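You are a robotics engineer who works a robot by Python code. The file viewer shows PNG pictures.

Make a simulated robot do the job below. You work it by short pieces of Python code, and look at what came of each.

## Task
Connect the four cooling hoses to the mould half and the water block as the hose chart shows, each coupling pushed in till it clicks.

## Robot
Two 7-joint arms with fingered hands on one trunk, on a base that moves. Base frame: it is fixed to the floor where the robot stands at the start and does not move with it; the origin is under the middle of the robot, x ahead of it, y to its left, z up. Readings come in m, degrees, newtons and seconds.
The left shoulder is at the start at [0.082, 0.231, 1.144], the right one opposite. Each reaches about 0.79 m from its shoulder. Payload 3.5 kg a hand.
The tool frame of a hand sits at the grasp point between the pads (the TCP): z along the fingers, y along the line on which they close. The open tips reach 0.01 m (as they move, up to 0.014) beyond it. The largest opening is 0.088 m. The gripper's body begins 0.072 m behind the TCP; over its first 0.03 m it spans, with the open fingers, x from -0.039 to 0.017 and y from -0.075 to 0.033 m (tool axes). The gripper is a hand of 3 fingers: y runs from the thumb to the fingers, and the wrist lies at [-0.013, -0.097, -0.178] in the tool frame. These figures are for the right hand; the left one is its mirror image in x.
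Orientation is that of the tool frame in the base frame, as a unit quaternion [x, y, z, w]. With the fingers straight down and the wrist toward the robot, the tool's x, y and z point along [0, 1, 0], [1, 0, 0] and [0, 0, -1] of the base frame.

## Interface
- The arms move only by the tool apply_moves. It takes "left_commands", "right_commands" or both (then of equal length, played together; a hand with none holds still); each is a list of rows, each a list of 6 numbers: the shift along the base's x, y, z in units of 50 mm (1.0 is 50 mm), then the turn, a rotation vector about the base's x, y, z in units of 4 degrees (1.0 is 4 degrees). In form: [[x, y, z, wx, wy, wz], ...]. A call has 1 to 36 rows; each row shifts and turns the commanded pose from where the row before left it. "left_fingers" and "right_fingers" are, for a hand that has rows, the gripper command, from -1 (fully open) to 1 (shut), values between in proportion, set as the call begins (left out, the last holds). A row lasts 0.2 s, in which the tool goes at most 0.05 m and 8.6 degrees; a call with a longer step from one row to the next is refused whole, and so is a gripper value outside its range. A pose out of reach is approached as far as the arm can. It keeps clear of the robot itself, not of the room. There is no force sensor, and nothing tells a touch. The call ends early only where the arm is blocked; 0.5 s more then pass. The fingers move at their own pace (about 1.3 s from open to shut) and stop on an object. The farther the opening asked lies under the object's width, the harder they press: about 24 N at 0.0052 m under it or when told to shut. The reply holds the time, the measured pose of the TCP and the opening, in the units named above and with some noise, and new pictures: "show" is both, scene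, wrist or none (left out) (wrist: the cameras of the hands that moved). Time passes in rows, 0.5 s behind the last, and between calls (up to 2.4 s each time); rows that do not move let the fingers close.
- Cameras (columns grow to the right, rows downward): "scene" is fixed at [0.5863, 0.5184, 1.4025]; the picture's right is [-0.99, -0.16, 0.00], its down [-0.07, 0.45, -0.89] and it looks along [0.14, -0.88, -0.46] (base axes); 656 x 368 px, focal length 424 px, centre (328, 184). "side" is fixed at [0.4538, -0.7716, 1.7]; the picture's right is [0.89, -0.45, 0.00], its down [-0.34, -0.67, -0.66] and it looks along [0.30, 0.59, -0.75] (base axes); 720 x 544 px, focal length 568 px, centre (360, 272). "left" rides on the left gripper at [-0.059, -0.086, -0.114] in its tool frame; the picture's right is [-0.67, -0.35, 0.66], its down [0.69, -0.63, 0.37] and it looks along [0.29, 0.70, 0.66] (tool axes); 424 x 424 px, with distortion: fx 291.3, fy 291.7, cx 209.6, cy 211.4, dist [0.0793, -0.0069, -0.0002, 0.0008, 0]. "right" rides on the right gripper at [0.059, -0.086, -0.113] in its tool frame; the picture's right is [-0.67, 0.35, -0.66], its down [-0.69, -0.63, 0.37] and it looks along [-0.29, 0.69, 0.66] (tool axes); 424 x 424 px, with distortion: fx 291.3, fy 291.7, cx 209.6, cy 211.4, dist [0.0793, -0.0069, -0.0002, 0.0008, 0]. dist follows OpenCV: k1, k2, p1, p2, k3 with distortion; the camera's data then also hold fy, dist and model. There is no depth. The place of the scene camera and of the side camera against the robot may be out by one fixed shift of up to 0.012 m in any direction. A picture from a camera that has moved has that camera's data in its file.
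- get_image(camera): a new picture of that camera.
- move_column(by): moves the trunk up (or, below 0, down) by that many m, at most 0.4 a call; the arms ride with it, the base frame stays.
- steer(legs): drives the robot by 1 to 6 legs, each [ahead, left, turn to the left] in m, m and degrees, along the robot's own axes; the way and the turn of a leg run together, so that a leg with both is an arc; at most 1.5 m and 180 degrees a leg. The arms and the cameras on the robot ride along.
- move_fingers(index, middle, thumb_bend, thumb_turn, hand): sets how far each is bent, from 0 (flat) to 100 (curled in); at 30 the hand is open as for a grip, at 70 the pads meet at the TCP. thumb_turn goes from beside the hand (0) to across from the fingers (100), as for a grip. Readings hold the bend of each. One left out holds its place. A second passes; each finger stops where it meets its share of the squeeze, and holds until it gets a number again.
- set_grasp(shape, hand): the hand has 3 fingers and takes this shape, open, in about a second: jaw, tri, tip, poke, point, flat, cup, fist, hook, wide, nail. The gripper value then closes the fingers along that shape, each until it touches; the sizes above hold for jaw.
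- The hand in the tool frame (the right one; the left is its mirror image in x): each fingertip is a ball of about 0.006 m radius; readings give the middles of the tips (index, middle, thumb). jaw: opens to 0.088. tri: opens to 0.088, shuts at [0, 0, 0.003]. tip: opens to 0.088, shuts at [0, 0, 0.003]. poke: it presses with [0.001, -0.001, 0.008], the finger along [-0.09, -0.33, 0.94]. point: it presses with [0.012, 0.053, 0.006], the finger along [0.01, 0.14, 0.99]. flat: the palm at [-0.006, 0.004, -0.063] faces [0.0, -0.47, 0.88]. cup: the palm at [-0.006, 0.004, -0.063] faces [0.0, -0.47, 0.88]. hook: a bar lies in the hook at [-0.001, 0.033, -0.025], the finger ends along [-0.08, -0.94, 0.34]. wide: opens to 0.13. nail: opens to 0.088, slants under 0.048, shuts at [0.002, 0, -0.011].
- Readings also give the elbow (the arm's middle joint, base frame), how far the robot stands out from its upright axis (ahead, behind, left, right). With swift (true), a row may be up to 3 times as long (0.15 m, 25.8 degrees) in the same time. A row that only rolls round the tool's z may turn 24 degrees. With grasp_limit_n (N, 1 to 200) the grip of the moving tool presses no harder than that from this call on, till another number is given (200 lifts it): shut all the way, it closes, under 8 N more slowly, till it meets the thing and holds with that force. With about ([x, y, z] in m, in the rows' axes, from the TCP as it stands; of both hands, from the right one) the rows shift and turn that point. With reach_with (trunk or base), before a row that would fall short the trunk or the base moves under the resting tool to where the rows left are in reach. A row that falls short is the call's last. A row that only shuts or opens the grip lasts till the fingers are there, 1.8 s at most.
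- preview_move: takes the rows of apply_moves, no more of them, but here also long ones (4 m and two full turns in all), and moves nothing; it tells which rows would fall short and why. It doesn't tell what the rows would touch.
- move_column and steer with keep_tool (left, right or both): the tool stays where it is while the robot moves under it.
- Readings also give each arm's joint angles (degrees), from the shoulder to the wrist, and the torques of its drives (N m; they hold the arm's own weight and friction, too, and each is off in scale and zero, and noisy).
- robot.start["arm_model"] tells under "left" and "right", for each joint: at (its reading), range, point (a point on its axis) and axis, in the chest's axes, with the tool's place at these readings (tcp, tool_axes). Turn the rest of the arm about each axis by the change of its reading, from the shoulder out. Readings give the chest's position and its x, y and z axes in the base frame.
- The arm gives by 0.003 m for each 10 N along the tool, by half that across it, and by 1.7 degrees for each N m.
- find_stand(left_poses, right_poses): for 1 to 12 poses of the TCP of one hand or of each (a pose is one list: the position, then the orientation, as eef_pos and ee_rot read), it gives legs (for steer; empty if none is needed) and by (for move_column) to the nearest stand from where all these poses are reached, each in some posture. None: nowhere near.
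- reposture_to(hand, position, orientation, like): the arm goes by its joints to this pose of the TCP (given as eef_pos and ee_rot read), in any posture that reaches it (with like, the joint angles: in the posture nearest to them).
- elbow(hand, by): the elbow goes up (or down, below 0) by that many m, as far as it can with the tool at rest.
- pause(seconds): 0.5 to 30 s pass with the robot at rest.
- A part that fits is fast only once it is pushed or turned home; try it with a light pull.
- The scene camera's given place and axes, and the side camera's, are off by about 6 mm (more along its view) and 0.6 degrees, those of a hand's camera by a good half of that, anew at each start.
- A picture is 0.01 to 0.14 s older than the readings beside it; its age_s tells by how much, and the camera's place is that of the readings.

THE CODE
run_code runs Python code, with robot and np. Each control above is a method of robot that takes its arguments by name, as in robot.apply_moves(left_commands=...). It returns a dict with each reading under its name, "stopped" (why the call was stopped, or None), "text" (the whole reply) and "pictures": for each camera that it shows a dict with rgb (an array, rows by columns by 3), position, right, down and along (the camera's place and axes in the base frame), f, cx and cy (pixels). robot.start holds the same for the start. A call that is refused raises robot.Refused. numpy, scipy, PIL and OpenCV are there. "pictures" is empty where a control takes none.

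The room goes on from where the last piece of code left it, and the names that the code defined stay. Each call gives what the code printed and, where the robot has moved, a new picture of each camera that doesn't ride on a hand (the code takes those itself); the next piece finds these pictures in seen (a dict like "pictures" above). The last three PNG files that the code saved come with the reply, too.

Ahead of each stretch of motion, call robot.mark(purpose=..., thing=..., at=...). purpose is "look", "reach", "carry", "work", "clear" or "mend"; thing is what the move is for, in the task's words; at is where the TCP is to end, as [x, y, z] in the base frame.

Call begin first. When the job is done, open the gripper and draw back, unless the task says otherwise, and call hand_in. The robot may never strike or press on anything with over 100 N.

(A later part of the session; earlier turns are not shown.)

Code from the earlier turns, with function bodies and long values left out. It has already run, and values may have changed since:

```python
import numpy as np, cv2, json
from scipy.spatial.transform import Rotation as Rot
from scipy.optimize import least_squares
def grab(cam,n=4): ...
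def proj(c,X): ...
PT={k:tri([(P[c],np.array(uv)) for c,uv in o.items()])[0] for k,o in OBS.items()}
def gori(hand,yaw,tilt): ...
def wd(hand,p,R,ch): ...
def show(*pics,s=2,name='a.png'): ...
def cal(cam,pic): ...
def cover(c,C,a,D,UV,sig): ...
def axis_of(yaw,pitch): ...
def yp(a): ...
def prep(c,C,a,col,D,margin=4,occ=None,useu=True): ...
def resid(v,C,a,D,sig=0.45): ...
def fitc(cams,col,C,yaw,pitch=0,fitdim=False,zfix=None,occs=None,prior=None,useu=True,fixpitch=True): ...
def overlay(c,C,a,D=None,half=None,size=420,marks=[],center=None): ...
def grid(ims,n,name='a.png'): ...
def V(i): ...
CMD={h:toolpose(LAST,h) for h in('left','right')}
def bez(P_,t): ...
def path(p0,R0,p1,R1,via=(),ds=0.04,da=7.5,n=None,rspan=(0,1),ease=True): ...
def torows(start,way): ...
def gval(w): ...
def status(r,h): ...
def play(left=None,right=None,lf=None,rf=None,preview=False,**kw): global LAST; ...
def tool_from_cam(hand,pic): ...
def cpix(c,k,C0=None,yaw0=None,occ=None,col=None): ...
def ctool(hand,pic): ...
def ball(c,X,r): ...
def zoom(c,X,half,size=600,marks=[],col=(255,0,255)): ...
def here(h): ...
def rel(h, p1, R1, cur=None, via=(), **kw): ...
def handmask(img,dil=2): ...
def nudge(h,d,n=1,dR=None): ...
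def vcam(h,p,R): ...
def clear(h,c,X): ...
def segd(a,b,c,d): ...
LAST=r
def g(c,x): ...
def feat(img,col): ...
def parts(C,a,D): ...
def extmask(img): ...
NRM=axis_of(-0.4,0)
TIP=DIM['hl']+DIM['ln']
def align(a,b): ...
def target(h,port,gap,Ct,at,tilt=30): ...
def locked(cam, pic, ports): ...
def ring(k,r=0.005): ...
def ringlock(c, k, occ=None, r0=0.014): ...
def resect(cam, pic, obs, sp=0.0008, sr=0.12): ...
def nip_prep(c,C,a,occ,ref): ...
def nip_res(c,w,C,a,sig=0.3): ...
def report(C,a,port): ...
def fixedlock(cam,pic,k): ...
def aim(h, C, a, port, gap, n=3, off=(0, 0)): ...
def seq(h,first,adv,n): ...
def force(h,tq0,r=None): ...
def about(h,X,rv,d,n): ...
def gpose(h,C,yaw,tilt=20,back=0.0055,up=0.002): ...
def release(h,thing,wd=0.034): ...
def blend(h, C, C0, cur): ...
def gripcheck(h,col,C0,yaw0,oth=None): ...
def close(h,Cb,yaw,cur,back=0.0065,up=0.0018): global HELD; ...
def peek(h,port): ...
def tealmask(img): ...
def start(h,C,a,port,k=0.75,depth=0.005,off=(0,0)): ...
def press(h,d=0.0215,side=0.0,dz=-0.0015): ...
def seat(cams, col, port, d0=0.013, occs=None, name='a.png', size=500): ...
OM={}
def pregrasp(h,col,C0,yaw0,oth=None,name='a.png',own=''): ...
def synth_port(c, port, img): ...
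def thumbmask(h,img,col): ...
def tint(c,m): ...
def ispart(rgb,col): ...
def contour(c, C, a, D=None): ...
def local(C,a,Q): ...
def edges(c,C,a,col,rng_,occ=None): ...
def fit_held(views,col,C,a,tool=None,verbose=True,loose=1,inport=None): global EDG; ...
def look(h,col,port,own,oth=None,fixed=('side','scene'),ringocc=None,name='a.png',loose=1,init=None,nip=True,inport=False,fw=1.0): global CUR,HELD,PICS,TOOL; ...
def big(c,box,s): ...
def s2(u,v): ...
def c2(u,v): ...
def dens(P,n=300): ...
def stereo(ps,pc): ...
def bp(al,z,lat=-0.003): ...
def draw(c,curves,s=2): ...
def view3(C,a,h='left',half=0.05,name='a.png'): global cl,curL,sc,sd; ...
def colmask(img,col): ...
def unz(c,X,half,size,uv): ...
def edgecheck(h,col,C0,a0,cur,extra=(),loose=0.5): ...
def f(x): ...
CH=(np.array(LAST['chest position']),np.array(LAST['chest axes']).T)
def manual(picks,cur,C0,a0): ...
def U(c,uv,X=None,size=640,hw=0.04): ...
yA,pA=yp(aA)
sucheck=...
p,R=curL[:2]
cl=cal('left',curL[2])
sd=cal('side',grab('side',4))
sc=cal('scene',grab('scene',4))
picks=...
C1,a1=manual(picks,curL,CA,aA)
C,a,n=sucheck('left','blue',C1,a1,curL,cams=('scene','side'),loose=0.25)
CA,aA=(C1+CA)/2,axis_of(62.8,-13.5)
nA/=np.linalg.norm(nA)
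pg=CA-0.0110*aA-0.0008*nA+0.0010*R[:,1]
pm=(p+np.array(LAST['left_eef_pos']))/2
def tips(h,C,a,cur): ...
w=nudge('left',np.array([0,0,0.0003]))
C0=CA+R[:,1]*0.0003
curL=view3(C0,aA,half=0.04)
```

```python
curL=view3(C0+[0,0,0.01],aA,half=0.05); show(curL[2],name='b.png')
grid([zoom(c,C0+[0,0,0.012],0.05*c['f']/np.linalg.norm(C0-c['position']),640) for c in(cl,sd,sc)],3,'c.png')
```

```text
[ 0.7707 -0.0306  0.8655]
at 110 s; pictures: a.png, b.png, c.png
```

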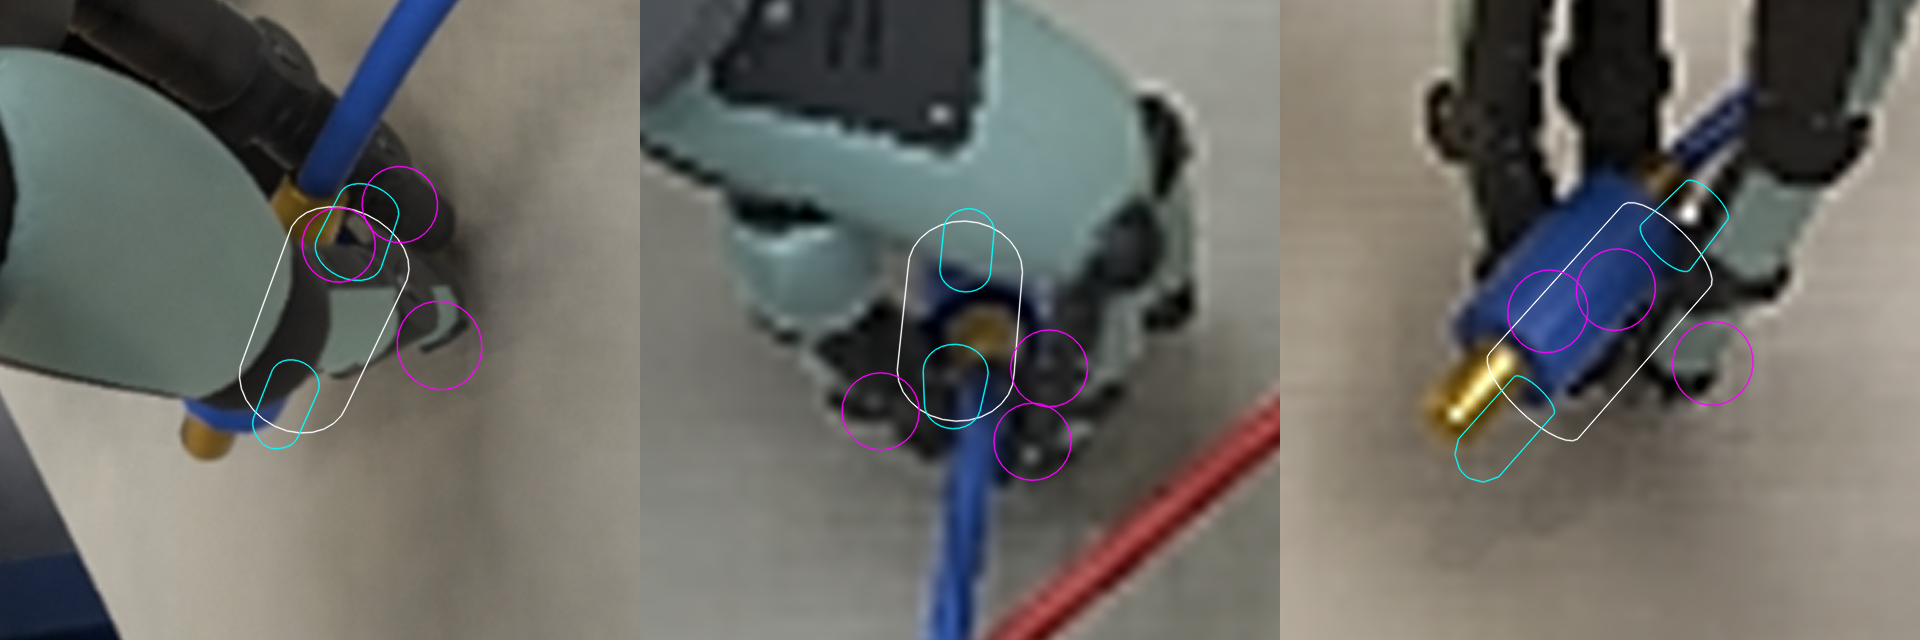

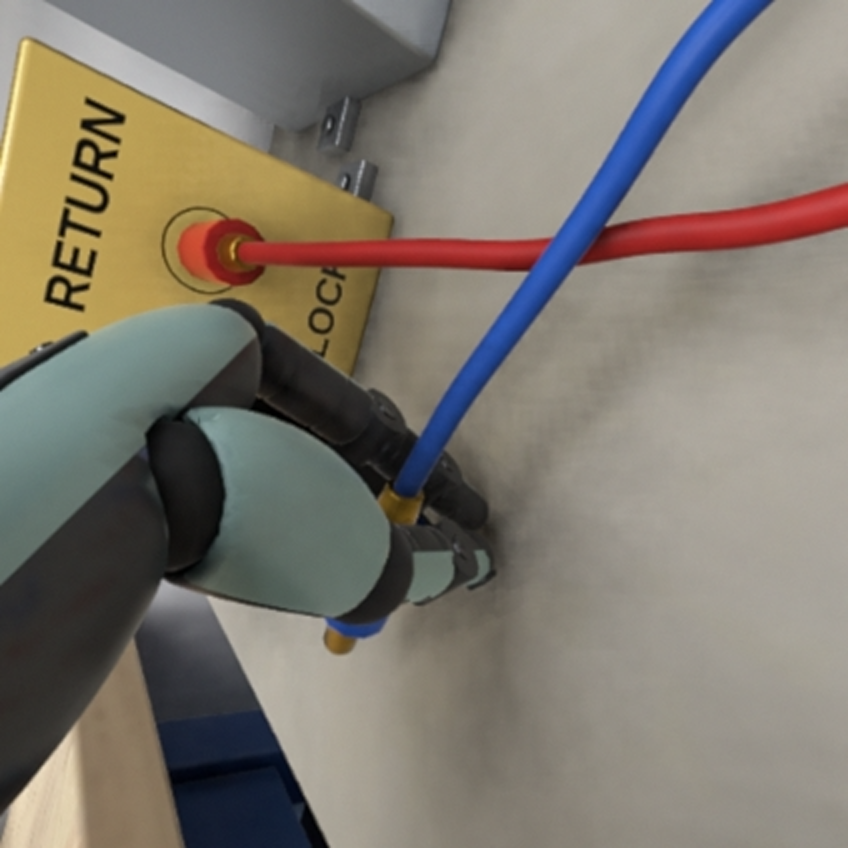

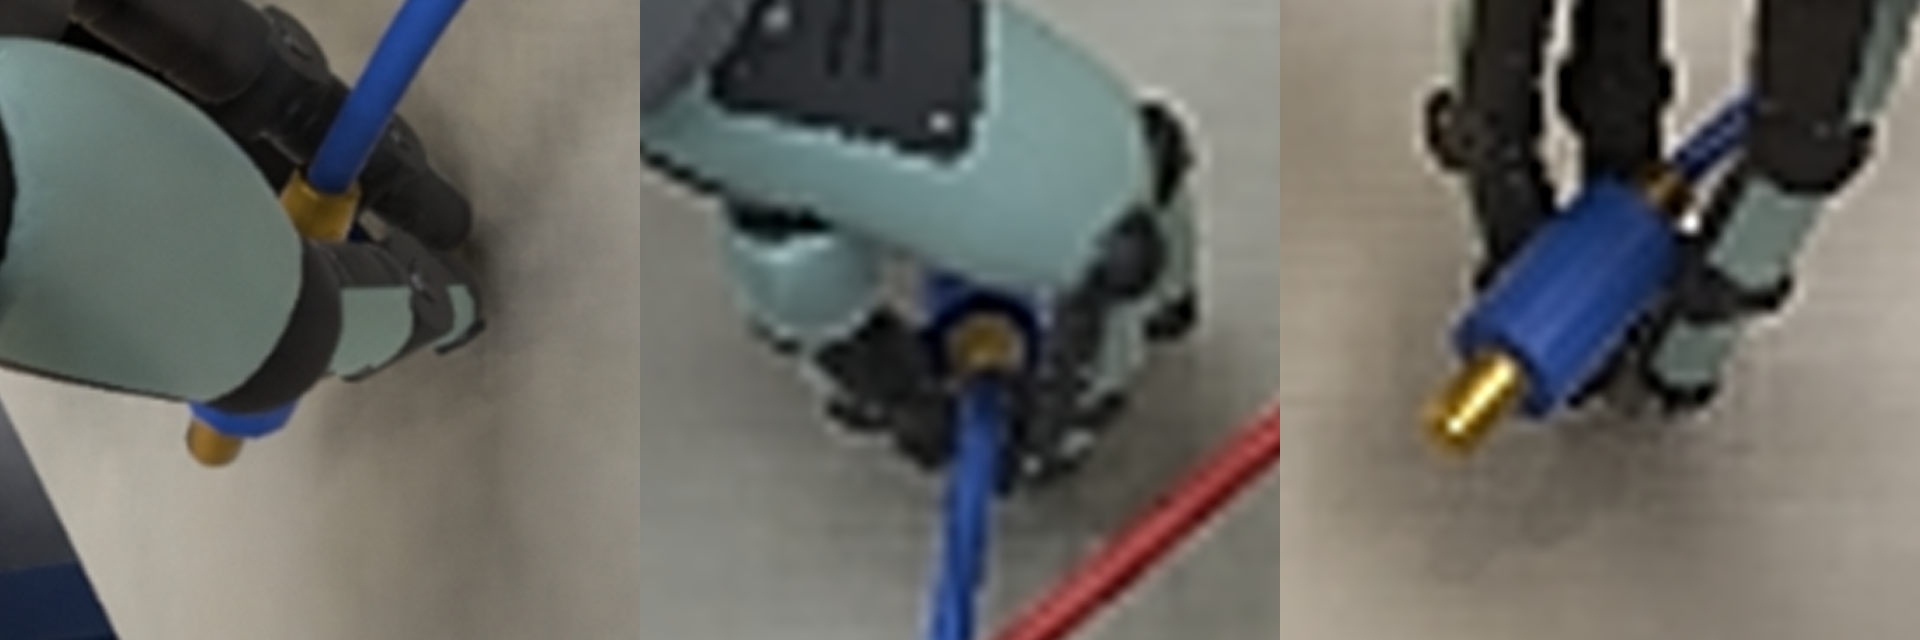

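```python
robot.mark(purpose='mend',thing='blue hose coupling: let it settle to grip it anew',at=[float(v) for v in curL[0]+[0,0,0.002]])
pc,Rc=CMD['left']; dR=gori('left',63,10)@gori('left',yA,28+pA).T
w=path(pc,Rc,pc+np.array([0,0,0.002])+axis_of(63,0)*0.003-Rc[:,1]*0.001,dR@Rc,n=3)
play(left=w,lf=gval(0.032))
robot.pause(seconds=0.5)
curL=view3(CA,aA,half=0.04)
grid([zoom(c,CA,0.04*c['f']/np.linalg.norm(CA-c['position']),640) for c in(cl,sd,sc)],3,'c.png')
```

```text
left t 111.5 pos [ 0.7701 -0.0271  0.8689] err mm [-1.5  0.9  2.7] deg [-0.03 -0.19 -0.11] w 0.0195 stop None
   q [83.5, 76.1, -87.6, 99.2, 76.5, -43.1, 38.8] tq [16.22, 4.82, 2.91, -1.24, -0.24, 0.14, 0.16] elbow [0.4494, 0.1558, 1.1535] tips [[-0.004, 0.0181, 0.0041], [0.0094, 0.0151, 0.0038], [-0.0003, -0.0173, 0.0031]]
[ 0.7691 -0.0269  0.8683]
at 112 s; pictures: scene, side, a.png, c.png
```

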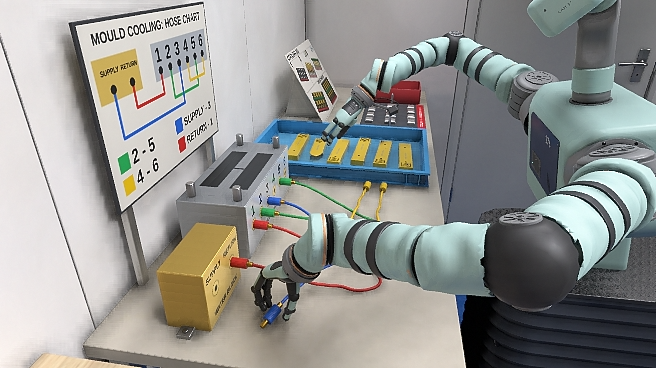

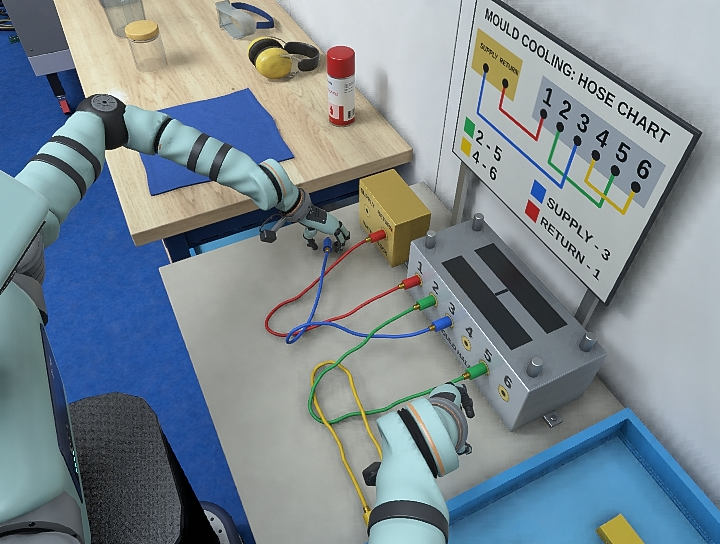

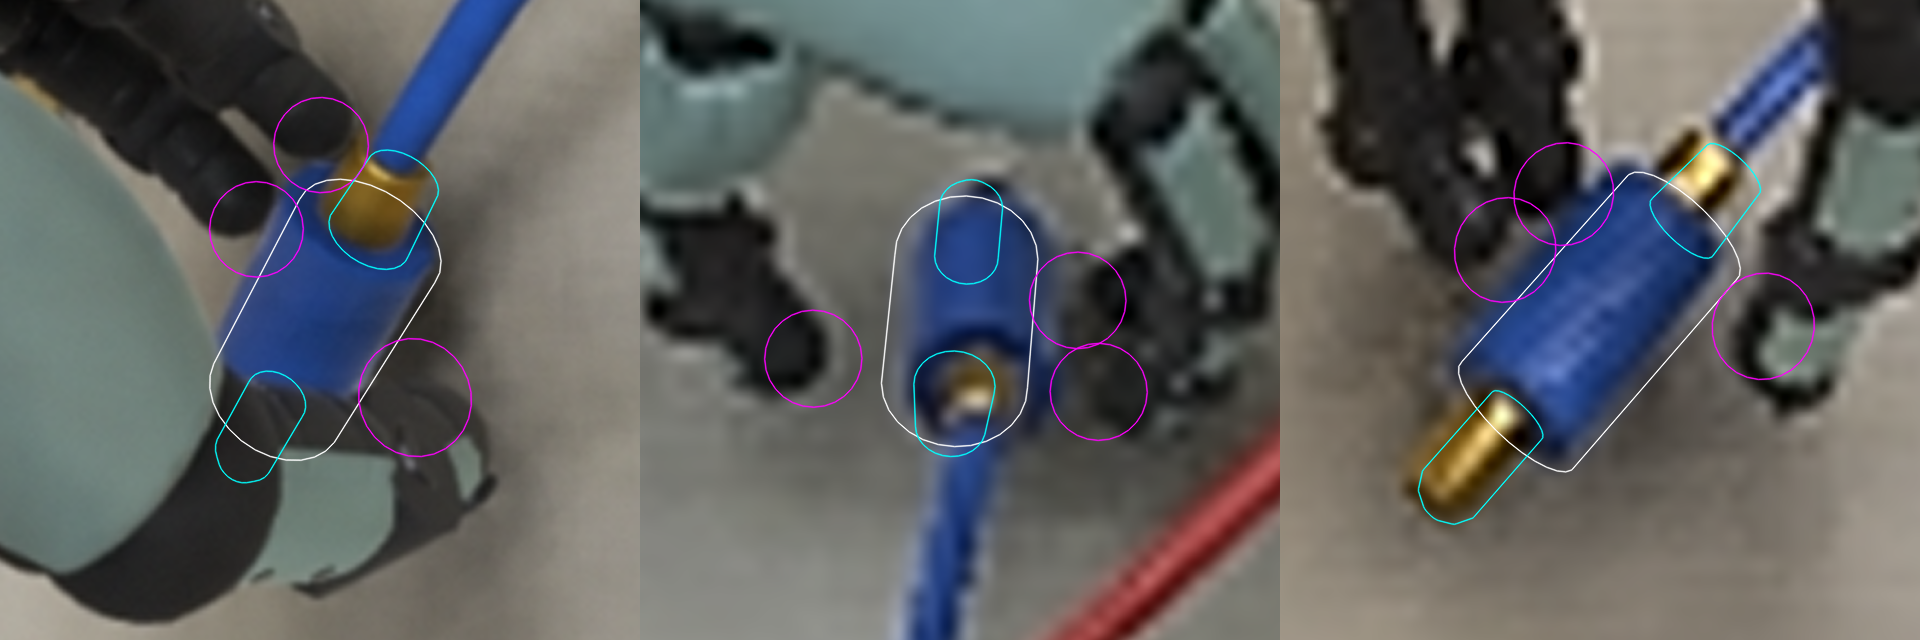

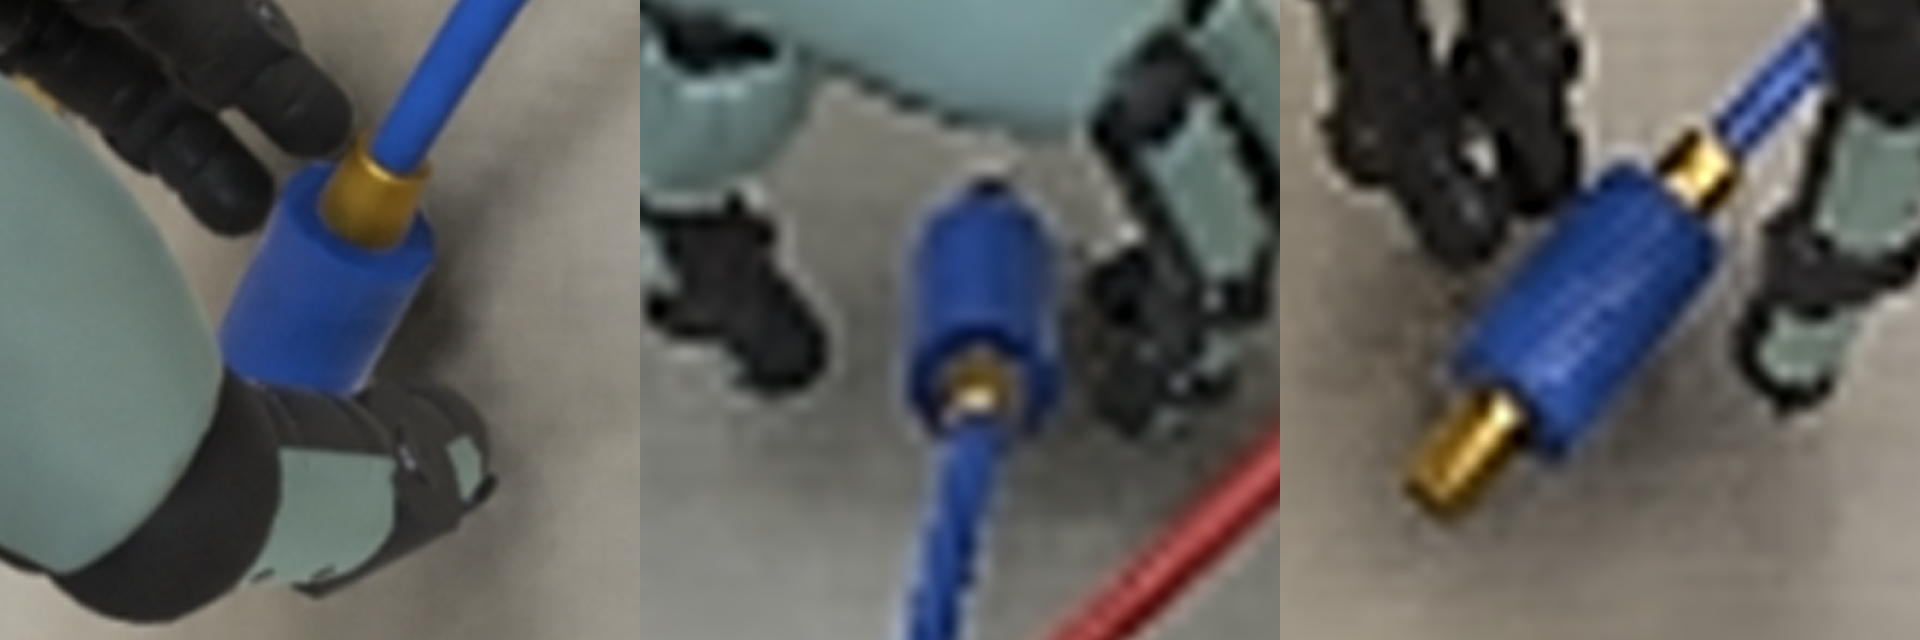

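```python
C0=CA.copy()
def manual2(picks,C0,a0):
    x0=np.r_[C0*1e3,yp(a0)]
    def f(x):
        Cc=x[:3]/1e3; a=axis_of(x[3],x[4])
        return np.concatenate([(proj(c,Cc+s*a)[0]-u)*w for c,s,u,w in picks]+[(x-x0)/np.array([6,6,3,10,6])])
    s=least_squares(f,x0); print(s.x.round(1),s.fun.round(1)); return s.x[:3]/1e3,axis_of(*s.x[3:])
picks=[(cl,-0.015,U(cl,(366,222)),0.6),(cl,-0.0245,U(cl,(393,160)),0.6),(sd,-0.015,U(sd,(344,383)),1),(sc,0.015,U(sc,(222,408)),1),(sc,0.027,U(sc,(160,485)),1),(sc,-0.0245,U(sc,(432,152)),1)]
C1,a1=manual2(picks,CA,aA)
LAST['left_fingertips']=[[-0.0052,0.0222,0.003],[0.009,0.0222,0.0031],[0.0003,-0.0232,0.0023]]
tips('left',C1,a1,curL); p,R=curL[:2]; Xs=[p+R@np.array(t) for t in LAST['left_fingertips']]
grid([overlay(c,C1,a1,size=640,marks=[ball(c,X,0.006) for X in Xs],half=0.04*c['f']/np.linalg.norm(C1-c['position'])) for c in(cl,sd,sc)],3)
print('rel tilt',np.degrees(np.arcsin(a1@R[:,2])))
```

```text
[775.7 -19.8 862.7  64.  -13.4] [-0.6 -0.4  0.1 -0.  -0.6  0.2  0.2  0.1 -0.1  0.2  0.3  0.6  0.3 -0.2
 -0.1  0.1  0. ]
  tcp s -10.3 right -2.8 u 3.2
  index s -14.3 right 19.3 u -1.8
  middle s -1.2 right 19.6 u 3.9
  thumb s -8.6 right -26.0 u 1.4
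rel tilt 23.7875296674536
at 112 s; pictures: a.png
```

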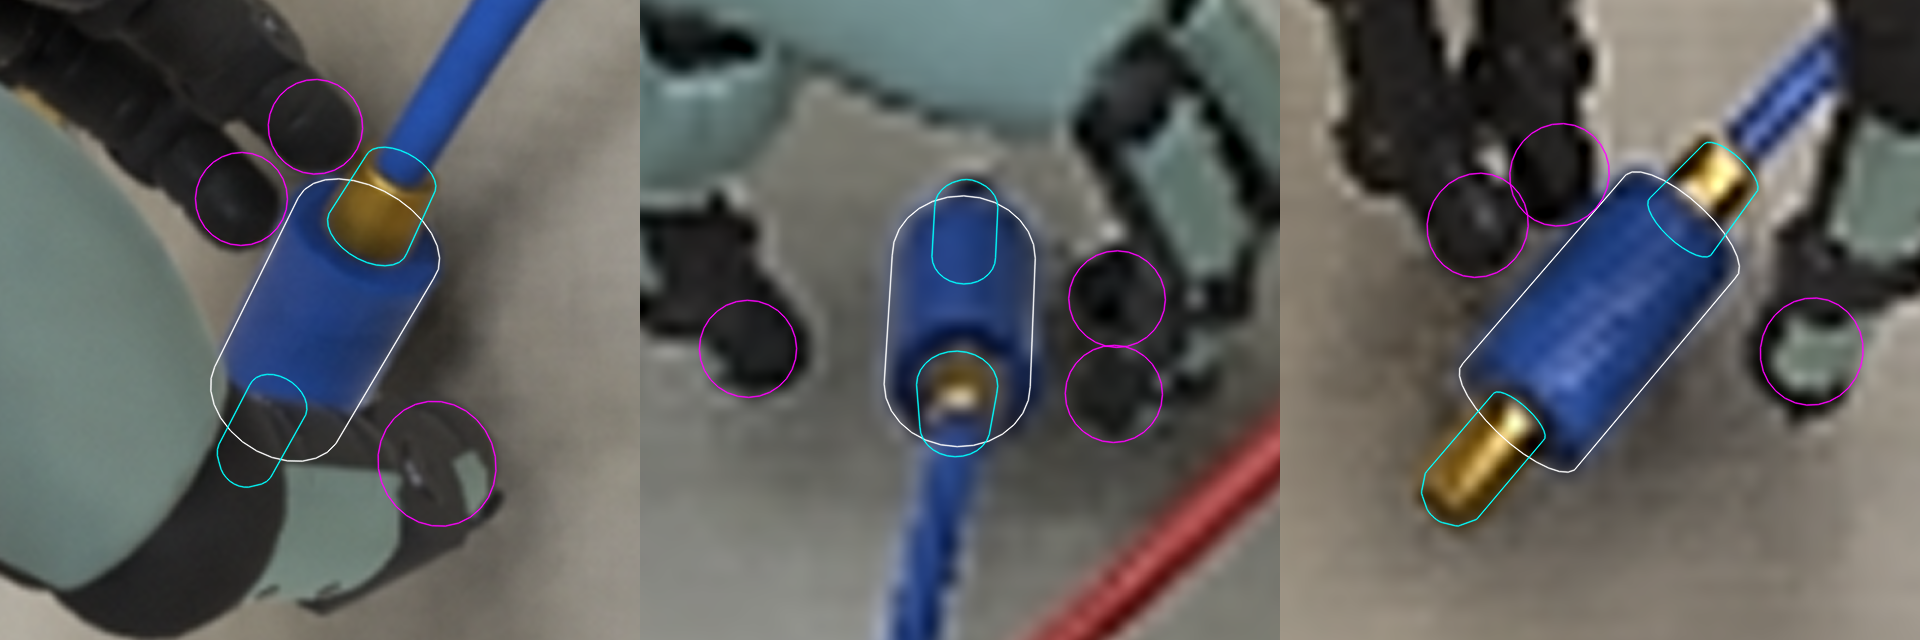

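```python
CA,aA=C1,a1; nA=np.cross(np.cross(aA,[0,0,1.]),aA); nA/=np.linalg.norm(nA); eA=np.cross(aA,nA)
mv=aA*0.003+eA*0.0035-nA*0.0012
robot.mark(purpose='mend',thing='blue hose coupling: grip it at its middle',at=[float(v) for v in curL[0]+mv])
play(left=nudge('left',mv,1))
curL=view3(CA,aA,half=0.04); tips('left',CA,aA,curL)
```

```text
left t 112.6 pos [ 0.7734 -0.0251  0.866 ] err mm [-2.5  2.   1.7] deg [ 0.01 -0.03 -0.1 ] w 0.0319 stop None
   q [83.3, 75.5, -87.6, 97.7, 77.1, -42.5, 37.5] tq [16.9, 4.72, 3.24, -0.54, -0.27, 0.09, 0.19] elbow [0.4535, 0.1498, 1.1483] tips [[-0.0051, 0.0227, 0.0048], [0.0099, 0.0228, 0.0023], [0.0001, -0.0227, 0.0014]]
[ 0.7755 -0.0247  0.8647]
  tcp s -4.8 right 1.9 u 0.9
  index s -8.1 right 24.5 u -5.7
  middle s 4.7 right 25.0 u 2.6
  thumb s -3.7 right -20.8 u -0.2
at 113 s; pictures: scene, side, a.png
```

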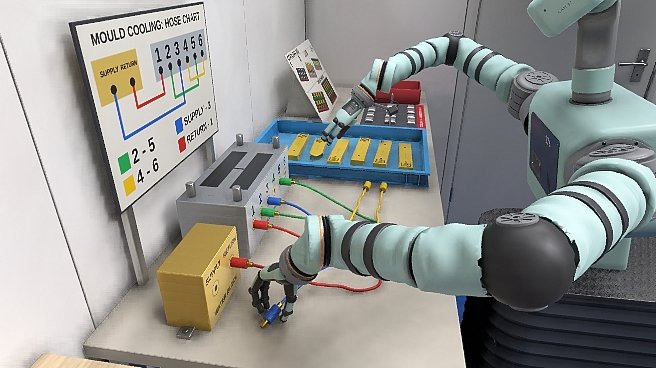

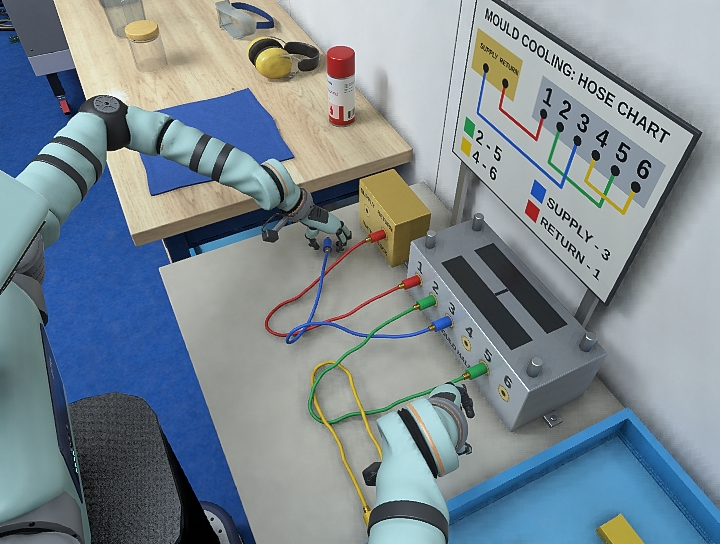

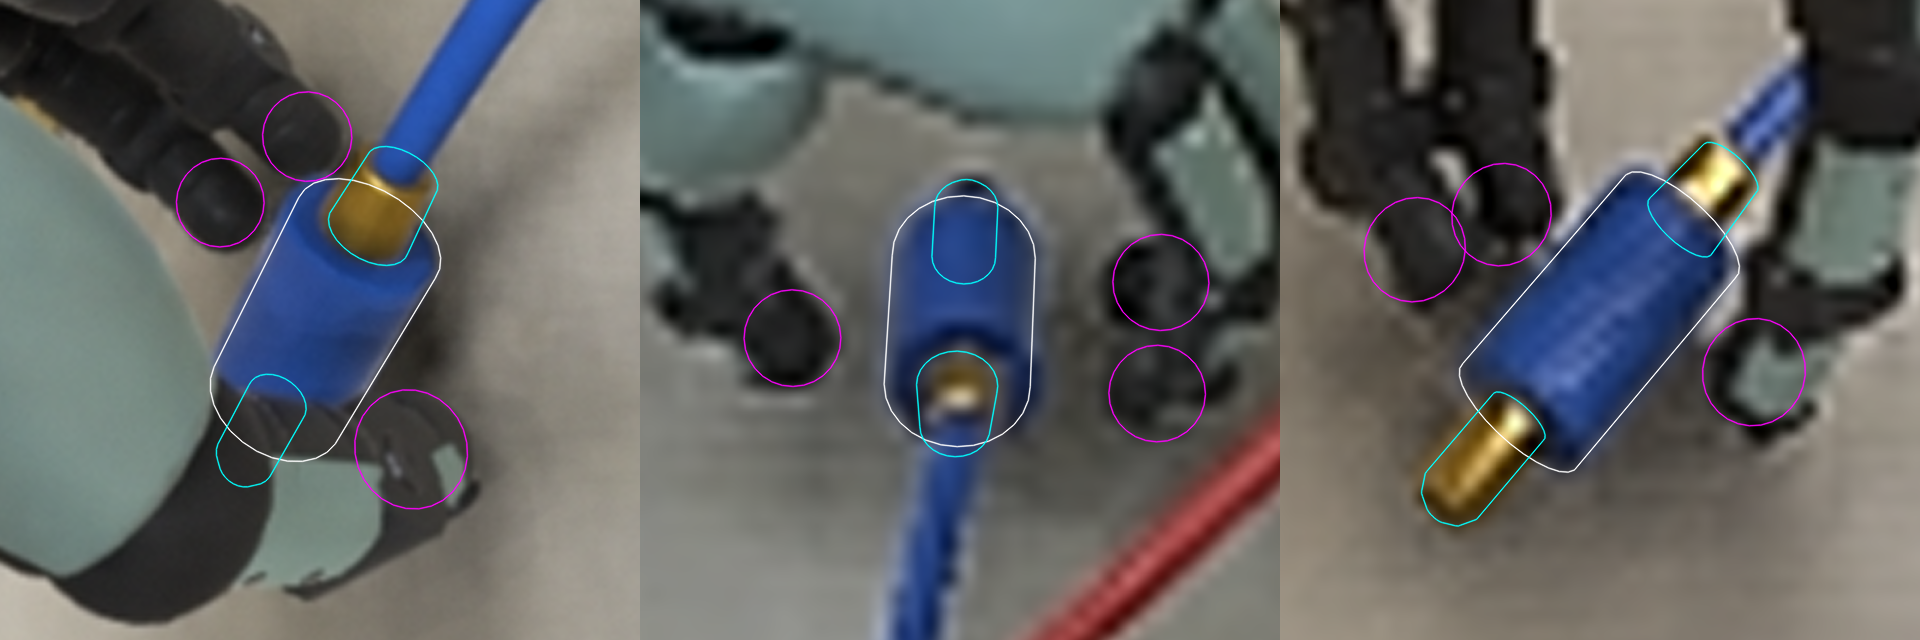

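```python
w=nudge('left',-aA*0.0017+nA*0.0002); play(left=w+w+w,lf=1.0)
robot.pause(seconds=0.5)
curL=view3(CA,aA,half=0.04); tips('left',CA,aA,curL)
grid([zoom(c,CA,0.04*c['f']/np.linalg.norm(CA-c['position']),640) for c in(cl,sd,sc)],3,'c.png')
```

```text
left t 113.6 pos [ 0.7738 -0.026   0.8665] err mm [-1.4  2.6  1.6] deg [-0.03 -0.19 -0.11] w 0.0152 stop None
   q [83.3, 75.4, -87.6, 97.9, 76.8, -42.7, 37.9] tq [16.58, 5.13, 2.81, -0.93, -0.12, 0.22, 0.13] elbow [0.4558, 0.1515, 1.1462] tips [[-0.0048, 0.0124, 0.0043], [0.0103, 0.0127, 0.0031], [-0.0005, -0.0172, 0.0032]]
[ 0.7738 -0.0269  0.865 ]
  tcp s -7.6 right 1.4 u 0.5
  index s -10.5 right 13.7 u -5.4
  middle s 2.9 right 14.3 u 1.7
  thumb s -6.4 right -15.8 u -2.5
at 114 s; pictures: scene, side, a.png, c.png
```

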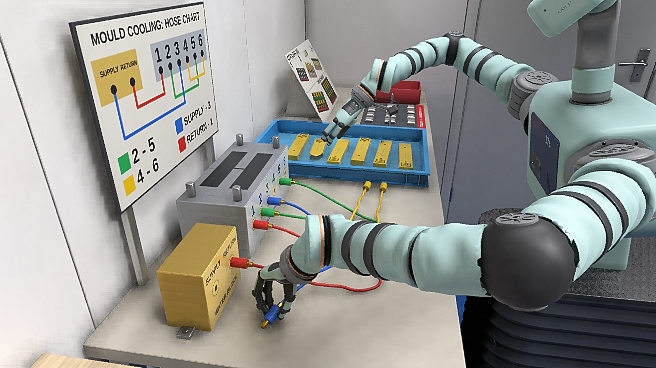

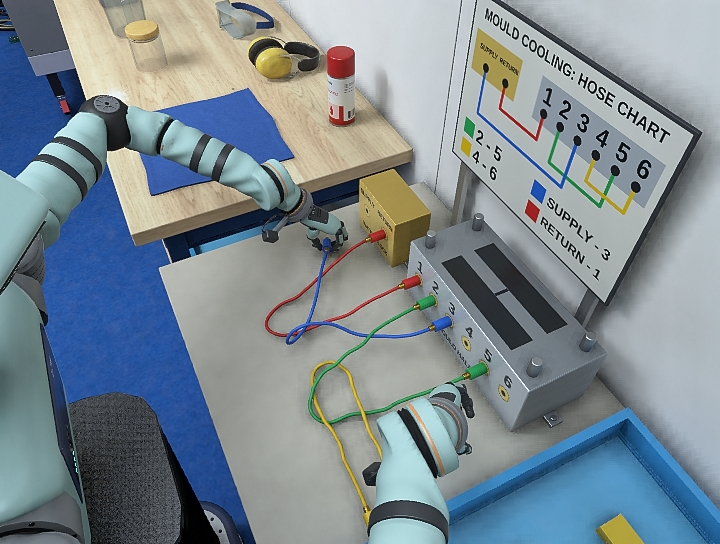

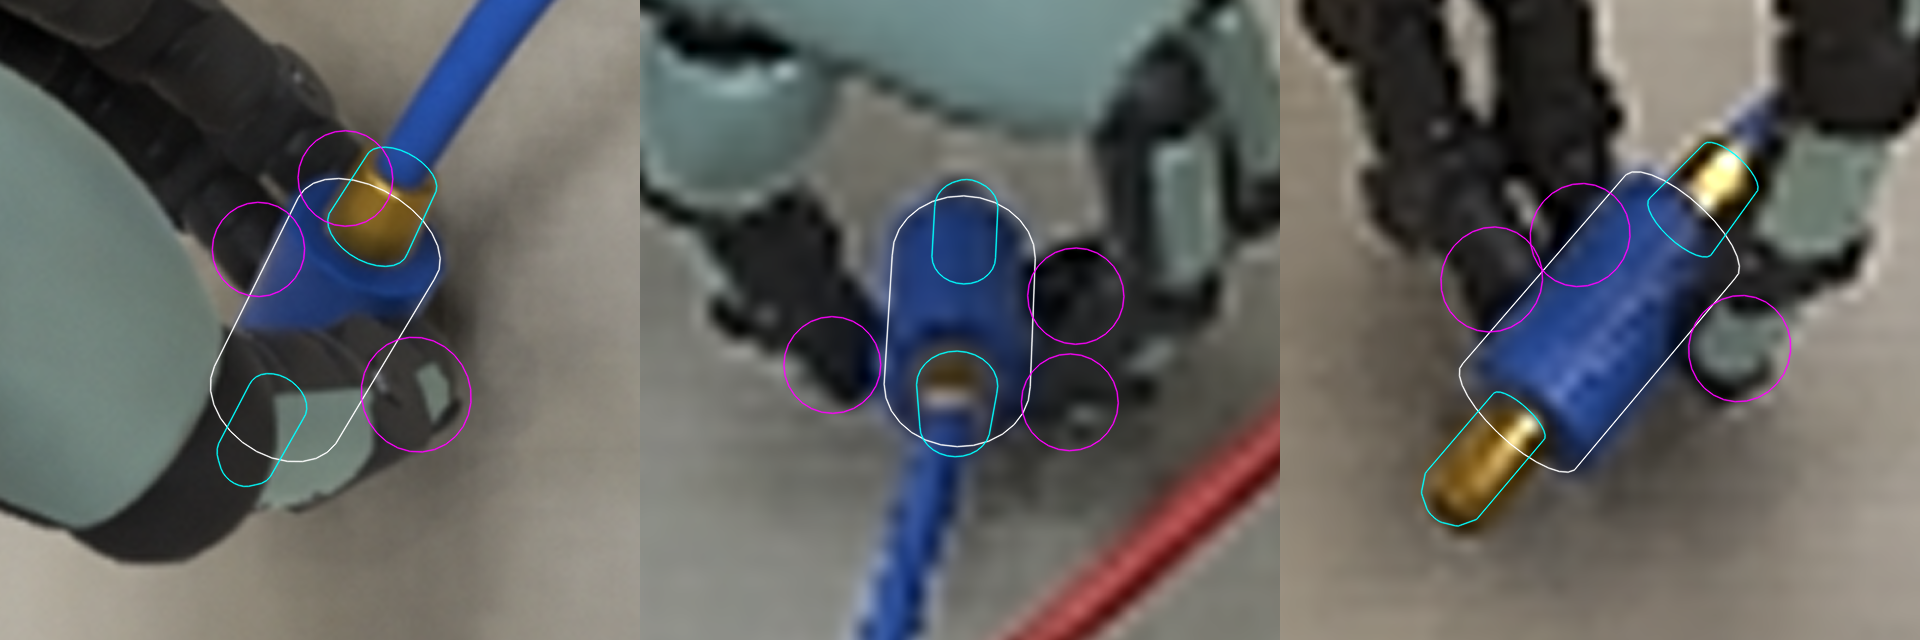

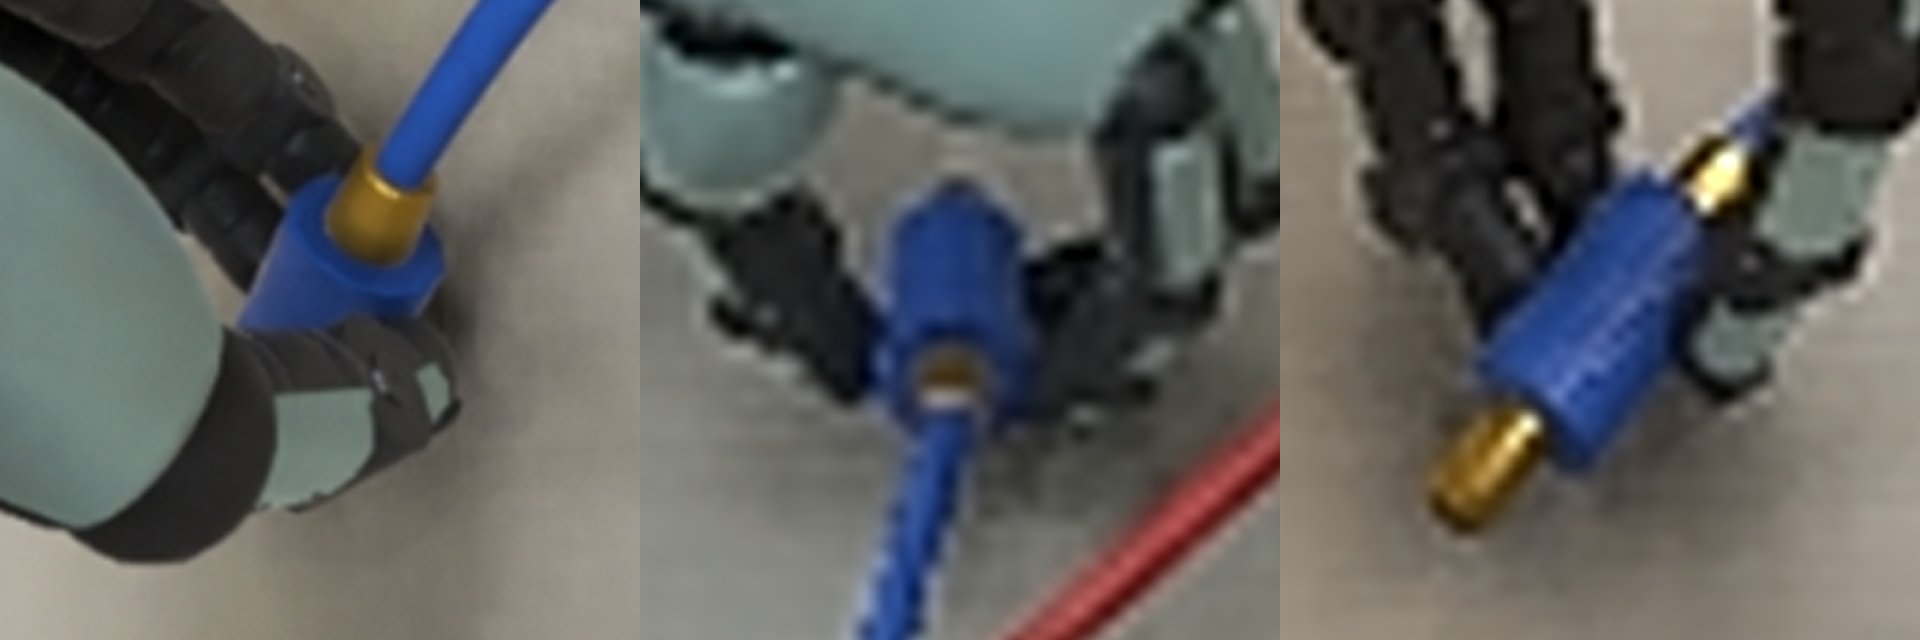

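```python
C0=CA.copy()
picks=[(cl,-0.015,U(cl,(373,236)),0.6),(cl,-0.0245,U(cl,(401,168)),0.6),(sd,-0.015,U(sd,(314,376)),1),(sc,0.015,U(sc,(243,418)),1),(sc,0.027,U(sc,(182,497)),1),(sc,-0.0245,U(sc,(447,160)),1)]
C1,a1=manual2(picks,CA,aA); p,R=curL[:2]; tips('left',C1,a1,curL)
HELD=dict(Ct=R.T@(C1-p),at=R.T@a1); print(HELD)
def target2(h,port,gap,Ct,at,roll=0):
    R=gori(h,-0.4,30); R=align(R@at,NRM)@R; R=Rot.from_rotvec(NRM*np.radians(roll)).as_matrix()@R
    return PT[port]-NRM*(TIP+gap)-R@Ct,R
for roll in(-10,0,10,15):
    pt,Rt=target2('left','S',0.012,HELD['Ct'],HELD['at'],roll); print(roll,pt.round(4),np.degrees(np.arcsin(Rt[0,2])).round(1),wd('left',pt+NRM*0.037,Rt,CH), (pt+Rt@np.array([0.013,-0.097,-0.178])).round(3))
```

```text
[775.  -19.8 862.8  65.7 -13.5] [-0.5 -0.5  0.   0.4  0.   0.6  0.3 -0.   0.   0.1  0.3  0.4 -0.1  0.
  0.   0.2 -0. ]
  tcp s -7.3 right 1.9 u 0.5
  index s -10.5 right 14.0 u -5.6
  middle s 2.8 right 15.1 u 1.6
  thumb s -5.6 right -15.3 u -2.4
{'Ct': array([ 0.0063577 , -0.00220572,  0.00339372]), 'at': array([ 0.91342697, -0.04892103,  0.40405185])}
-10 [ 0.8211 -0.0138  0.9162] 23.8 0.5834921920039328 [0.767 0.114 1.064]
0 [ 0.8211 -0.014   0.9159] 23.8 0.5718511234611334 [0.766 0.087 1.084]
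10 [ 0.8211 -0.014   0.9156] 23.9 0.5616134323920298 [0.766 0.056 1.098]
15 [ 0.8211 -0.014   0.9154] 23.9 0.5571465787318453 [0.766 0.04  1.103]
at 114 s; pictures: none, as the robot has not moved
```

```python
pt,Rt=target2('left','S',0.012,HELD['Ct'],HELD['at'],10)
w=rel('left',pt,Rt,curL,via=[p+np.array([0,0,0.035]),pt-NRM*0.025],rspan=(0.05,0.95),ds=0.02,da=7)
r=play(left=w+seq('left',w[-1:],0.038,2),preview=True)
if 'every row is in reach' in r['text']:
    robot.mark(purpose='carry',thing='blue hose coupling to SUPPLY',at=[float(v) for v in pt])
    play(left=w); TQ0=np.array(LAST['left_joint torques']); peek('left','S')
```

```text
every row is in reach
left fingertips at the last pose, as now bent (base frame): [[0.855, -0.023, 0.911], [0.868, -0.026, 0.916], [0.861, 0.0, 0.918]]
left t 117.6 pos [ 0.8222 -0.0131  0.9168] err mm [-0.2  2.6  1.3] deg [0.12 0.21 0.2 ] w 0.0115 stop None
   q [80.1, 65.7, -69.4, 67.2, 136.2, -70.4, -71.8] tq [19.36, 5.99, 2.77, -0.65, 0.07, 0.27, 0.05] elbow [0.4858, 0.1217, 1.1261] tips [[-0.0056, 0.0108, 0.0035], [0.0087, 0.0114, 0.0039], [0.0005, -0.0133, 0.002]]
at 119 s; pictures: scene, side, b.png, a.png
```

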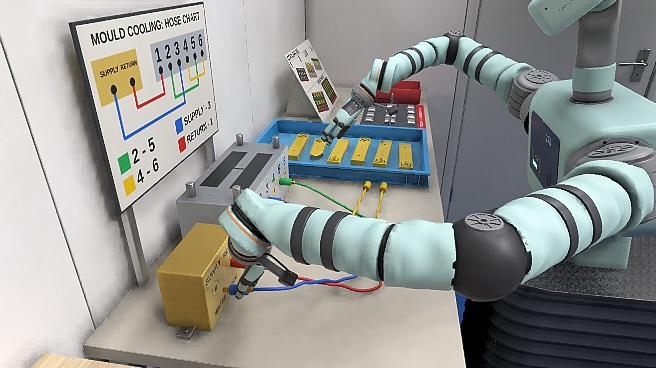

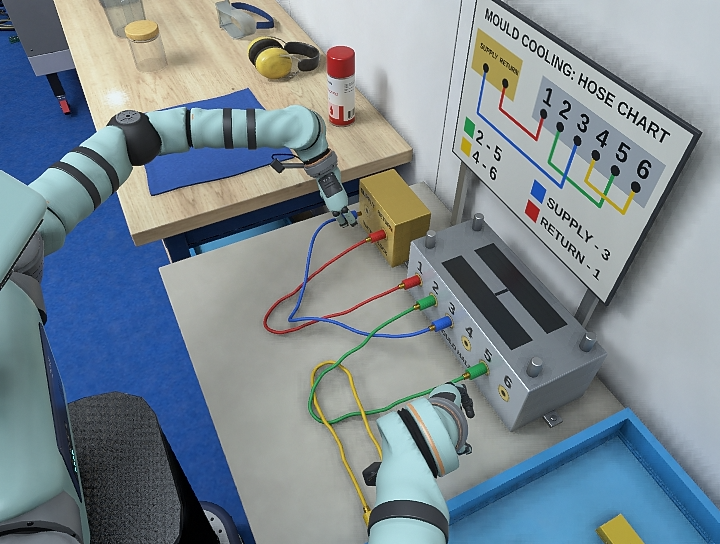

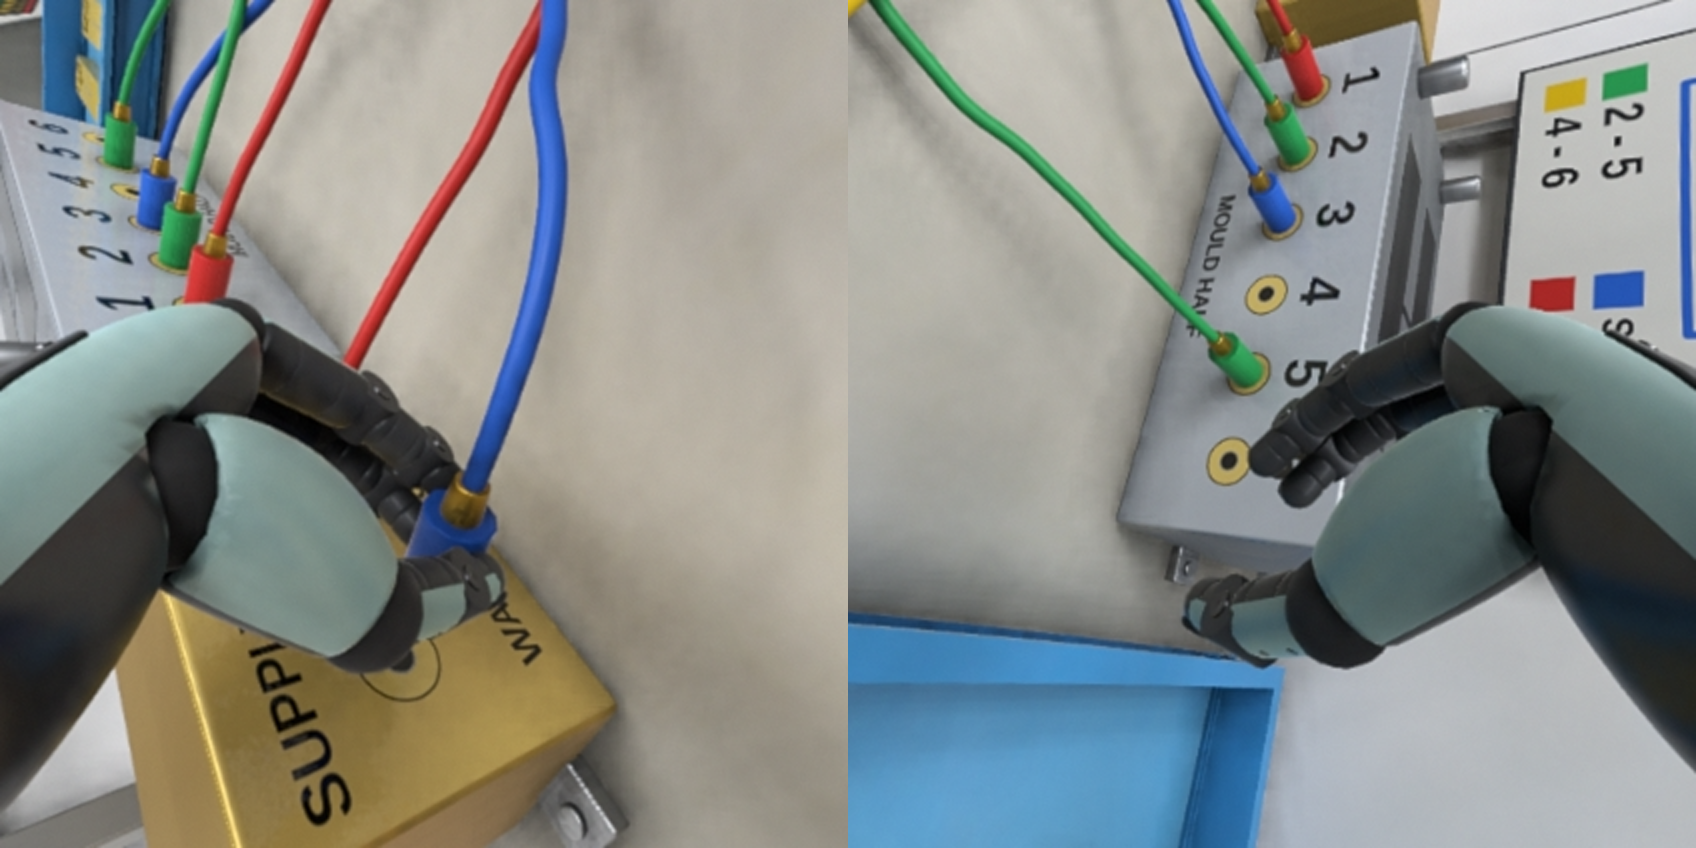

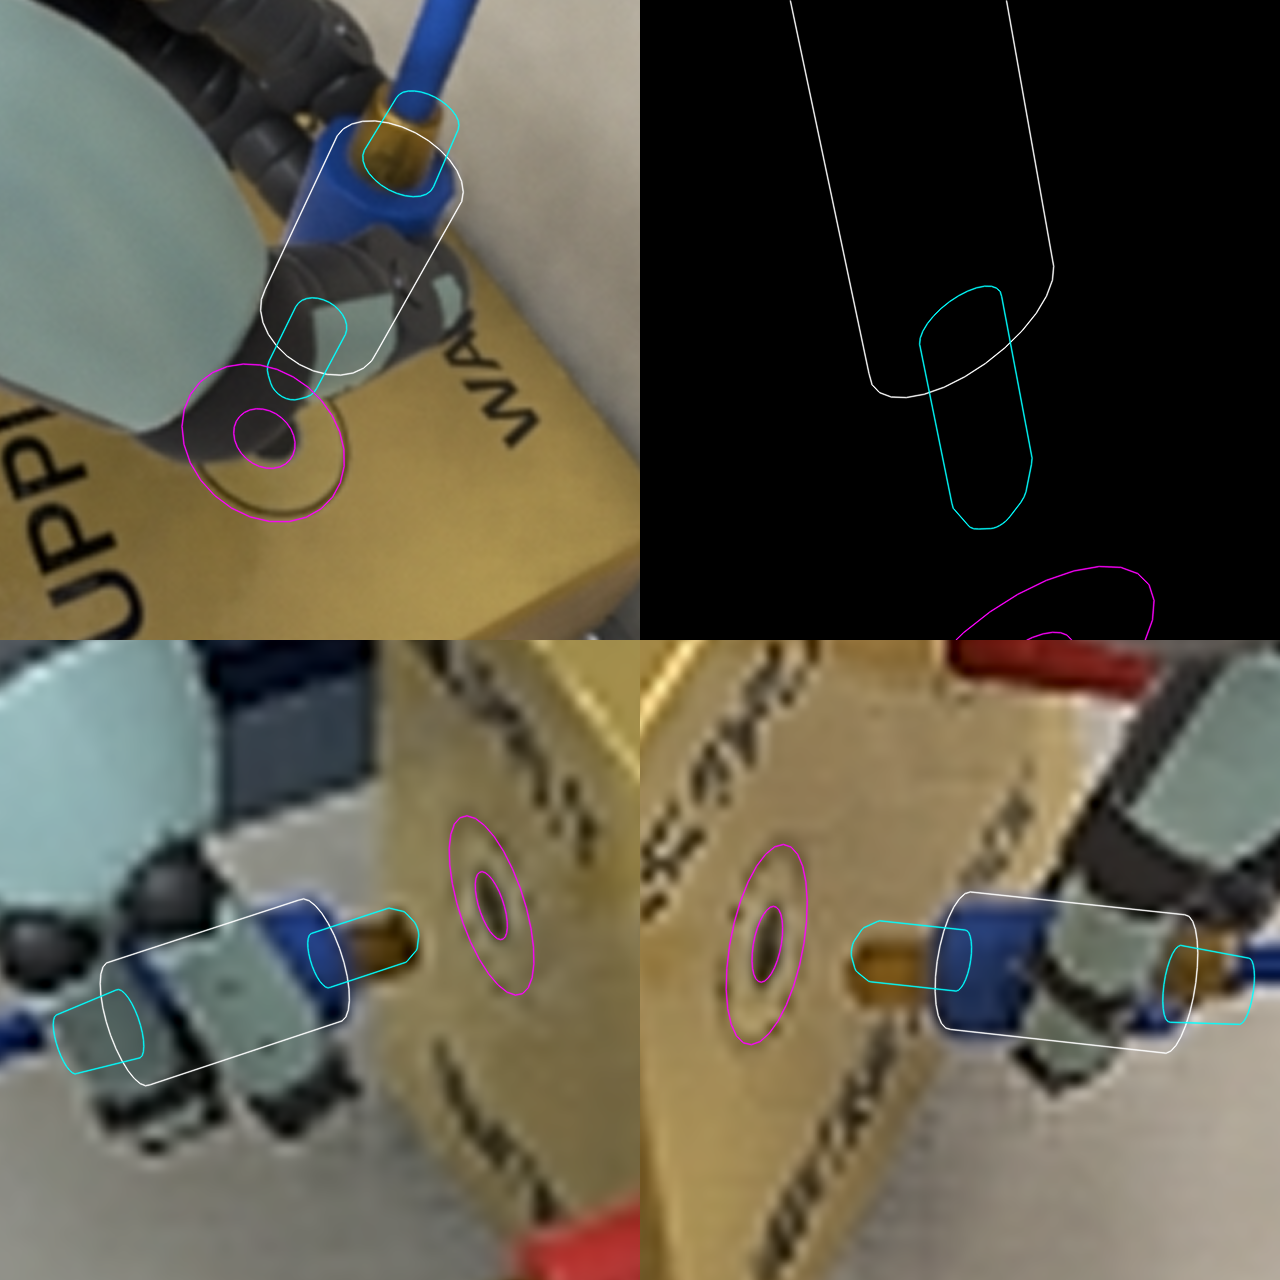

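```python
p,R,pic=here('left'); C0=p+R@HELD['Ct']+[0.0,0.0,0.0]
occS=OM['left']|tealmask(pic['rgb']); yy,xx=np.mgrid[:424,:424]; occS=(yy<322)|((xx<208)&(yy<338))
C,a=look('left','blue','S','',None,ringocc=occS,init=(C0,axis_of(0.5,-7)))
```

```text
ring S 34 [-0.89 -1.01 13.19]
left resect [-0.3   0.73 -0.28] [-0.05 -0.02  0.01] res px [-0.01  0.02]
shifts px [-0.02 -0.22 -0.07 -0.06 -0.96  0.01] sd [0.46 0.28 0.36 0.76 0.66] edges [22]
nipple tip from port S: ahead -15.2 left -1.9 up -1.0 mm; yaw -4.9 pitch -8.5
in tool [ 5.  -3.6  0.4] was [ 6.4 -2.2  3.4] axis [0.856 0.068 0.513] was [ 0.913 -0.049  0.404]
at 121 s; pictures: a.png
```

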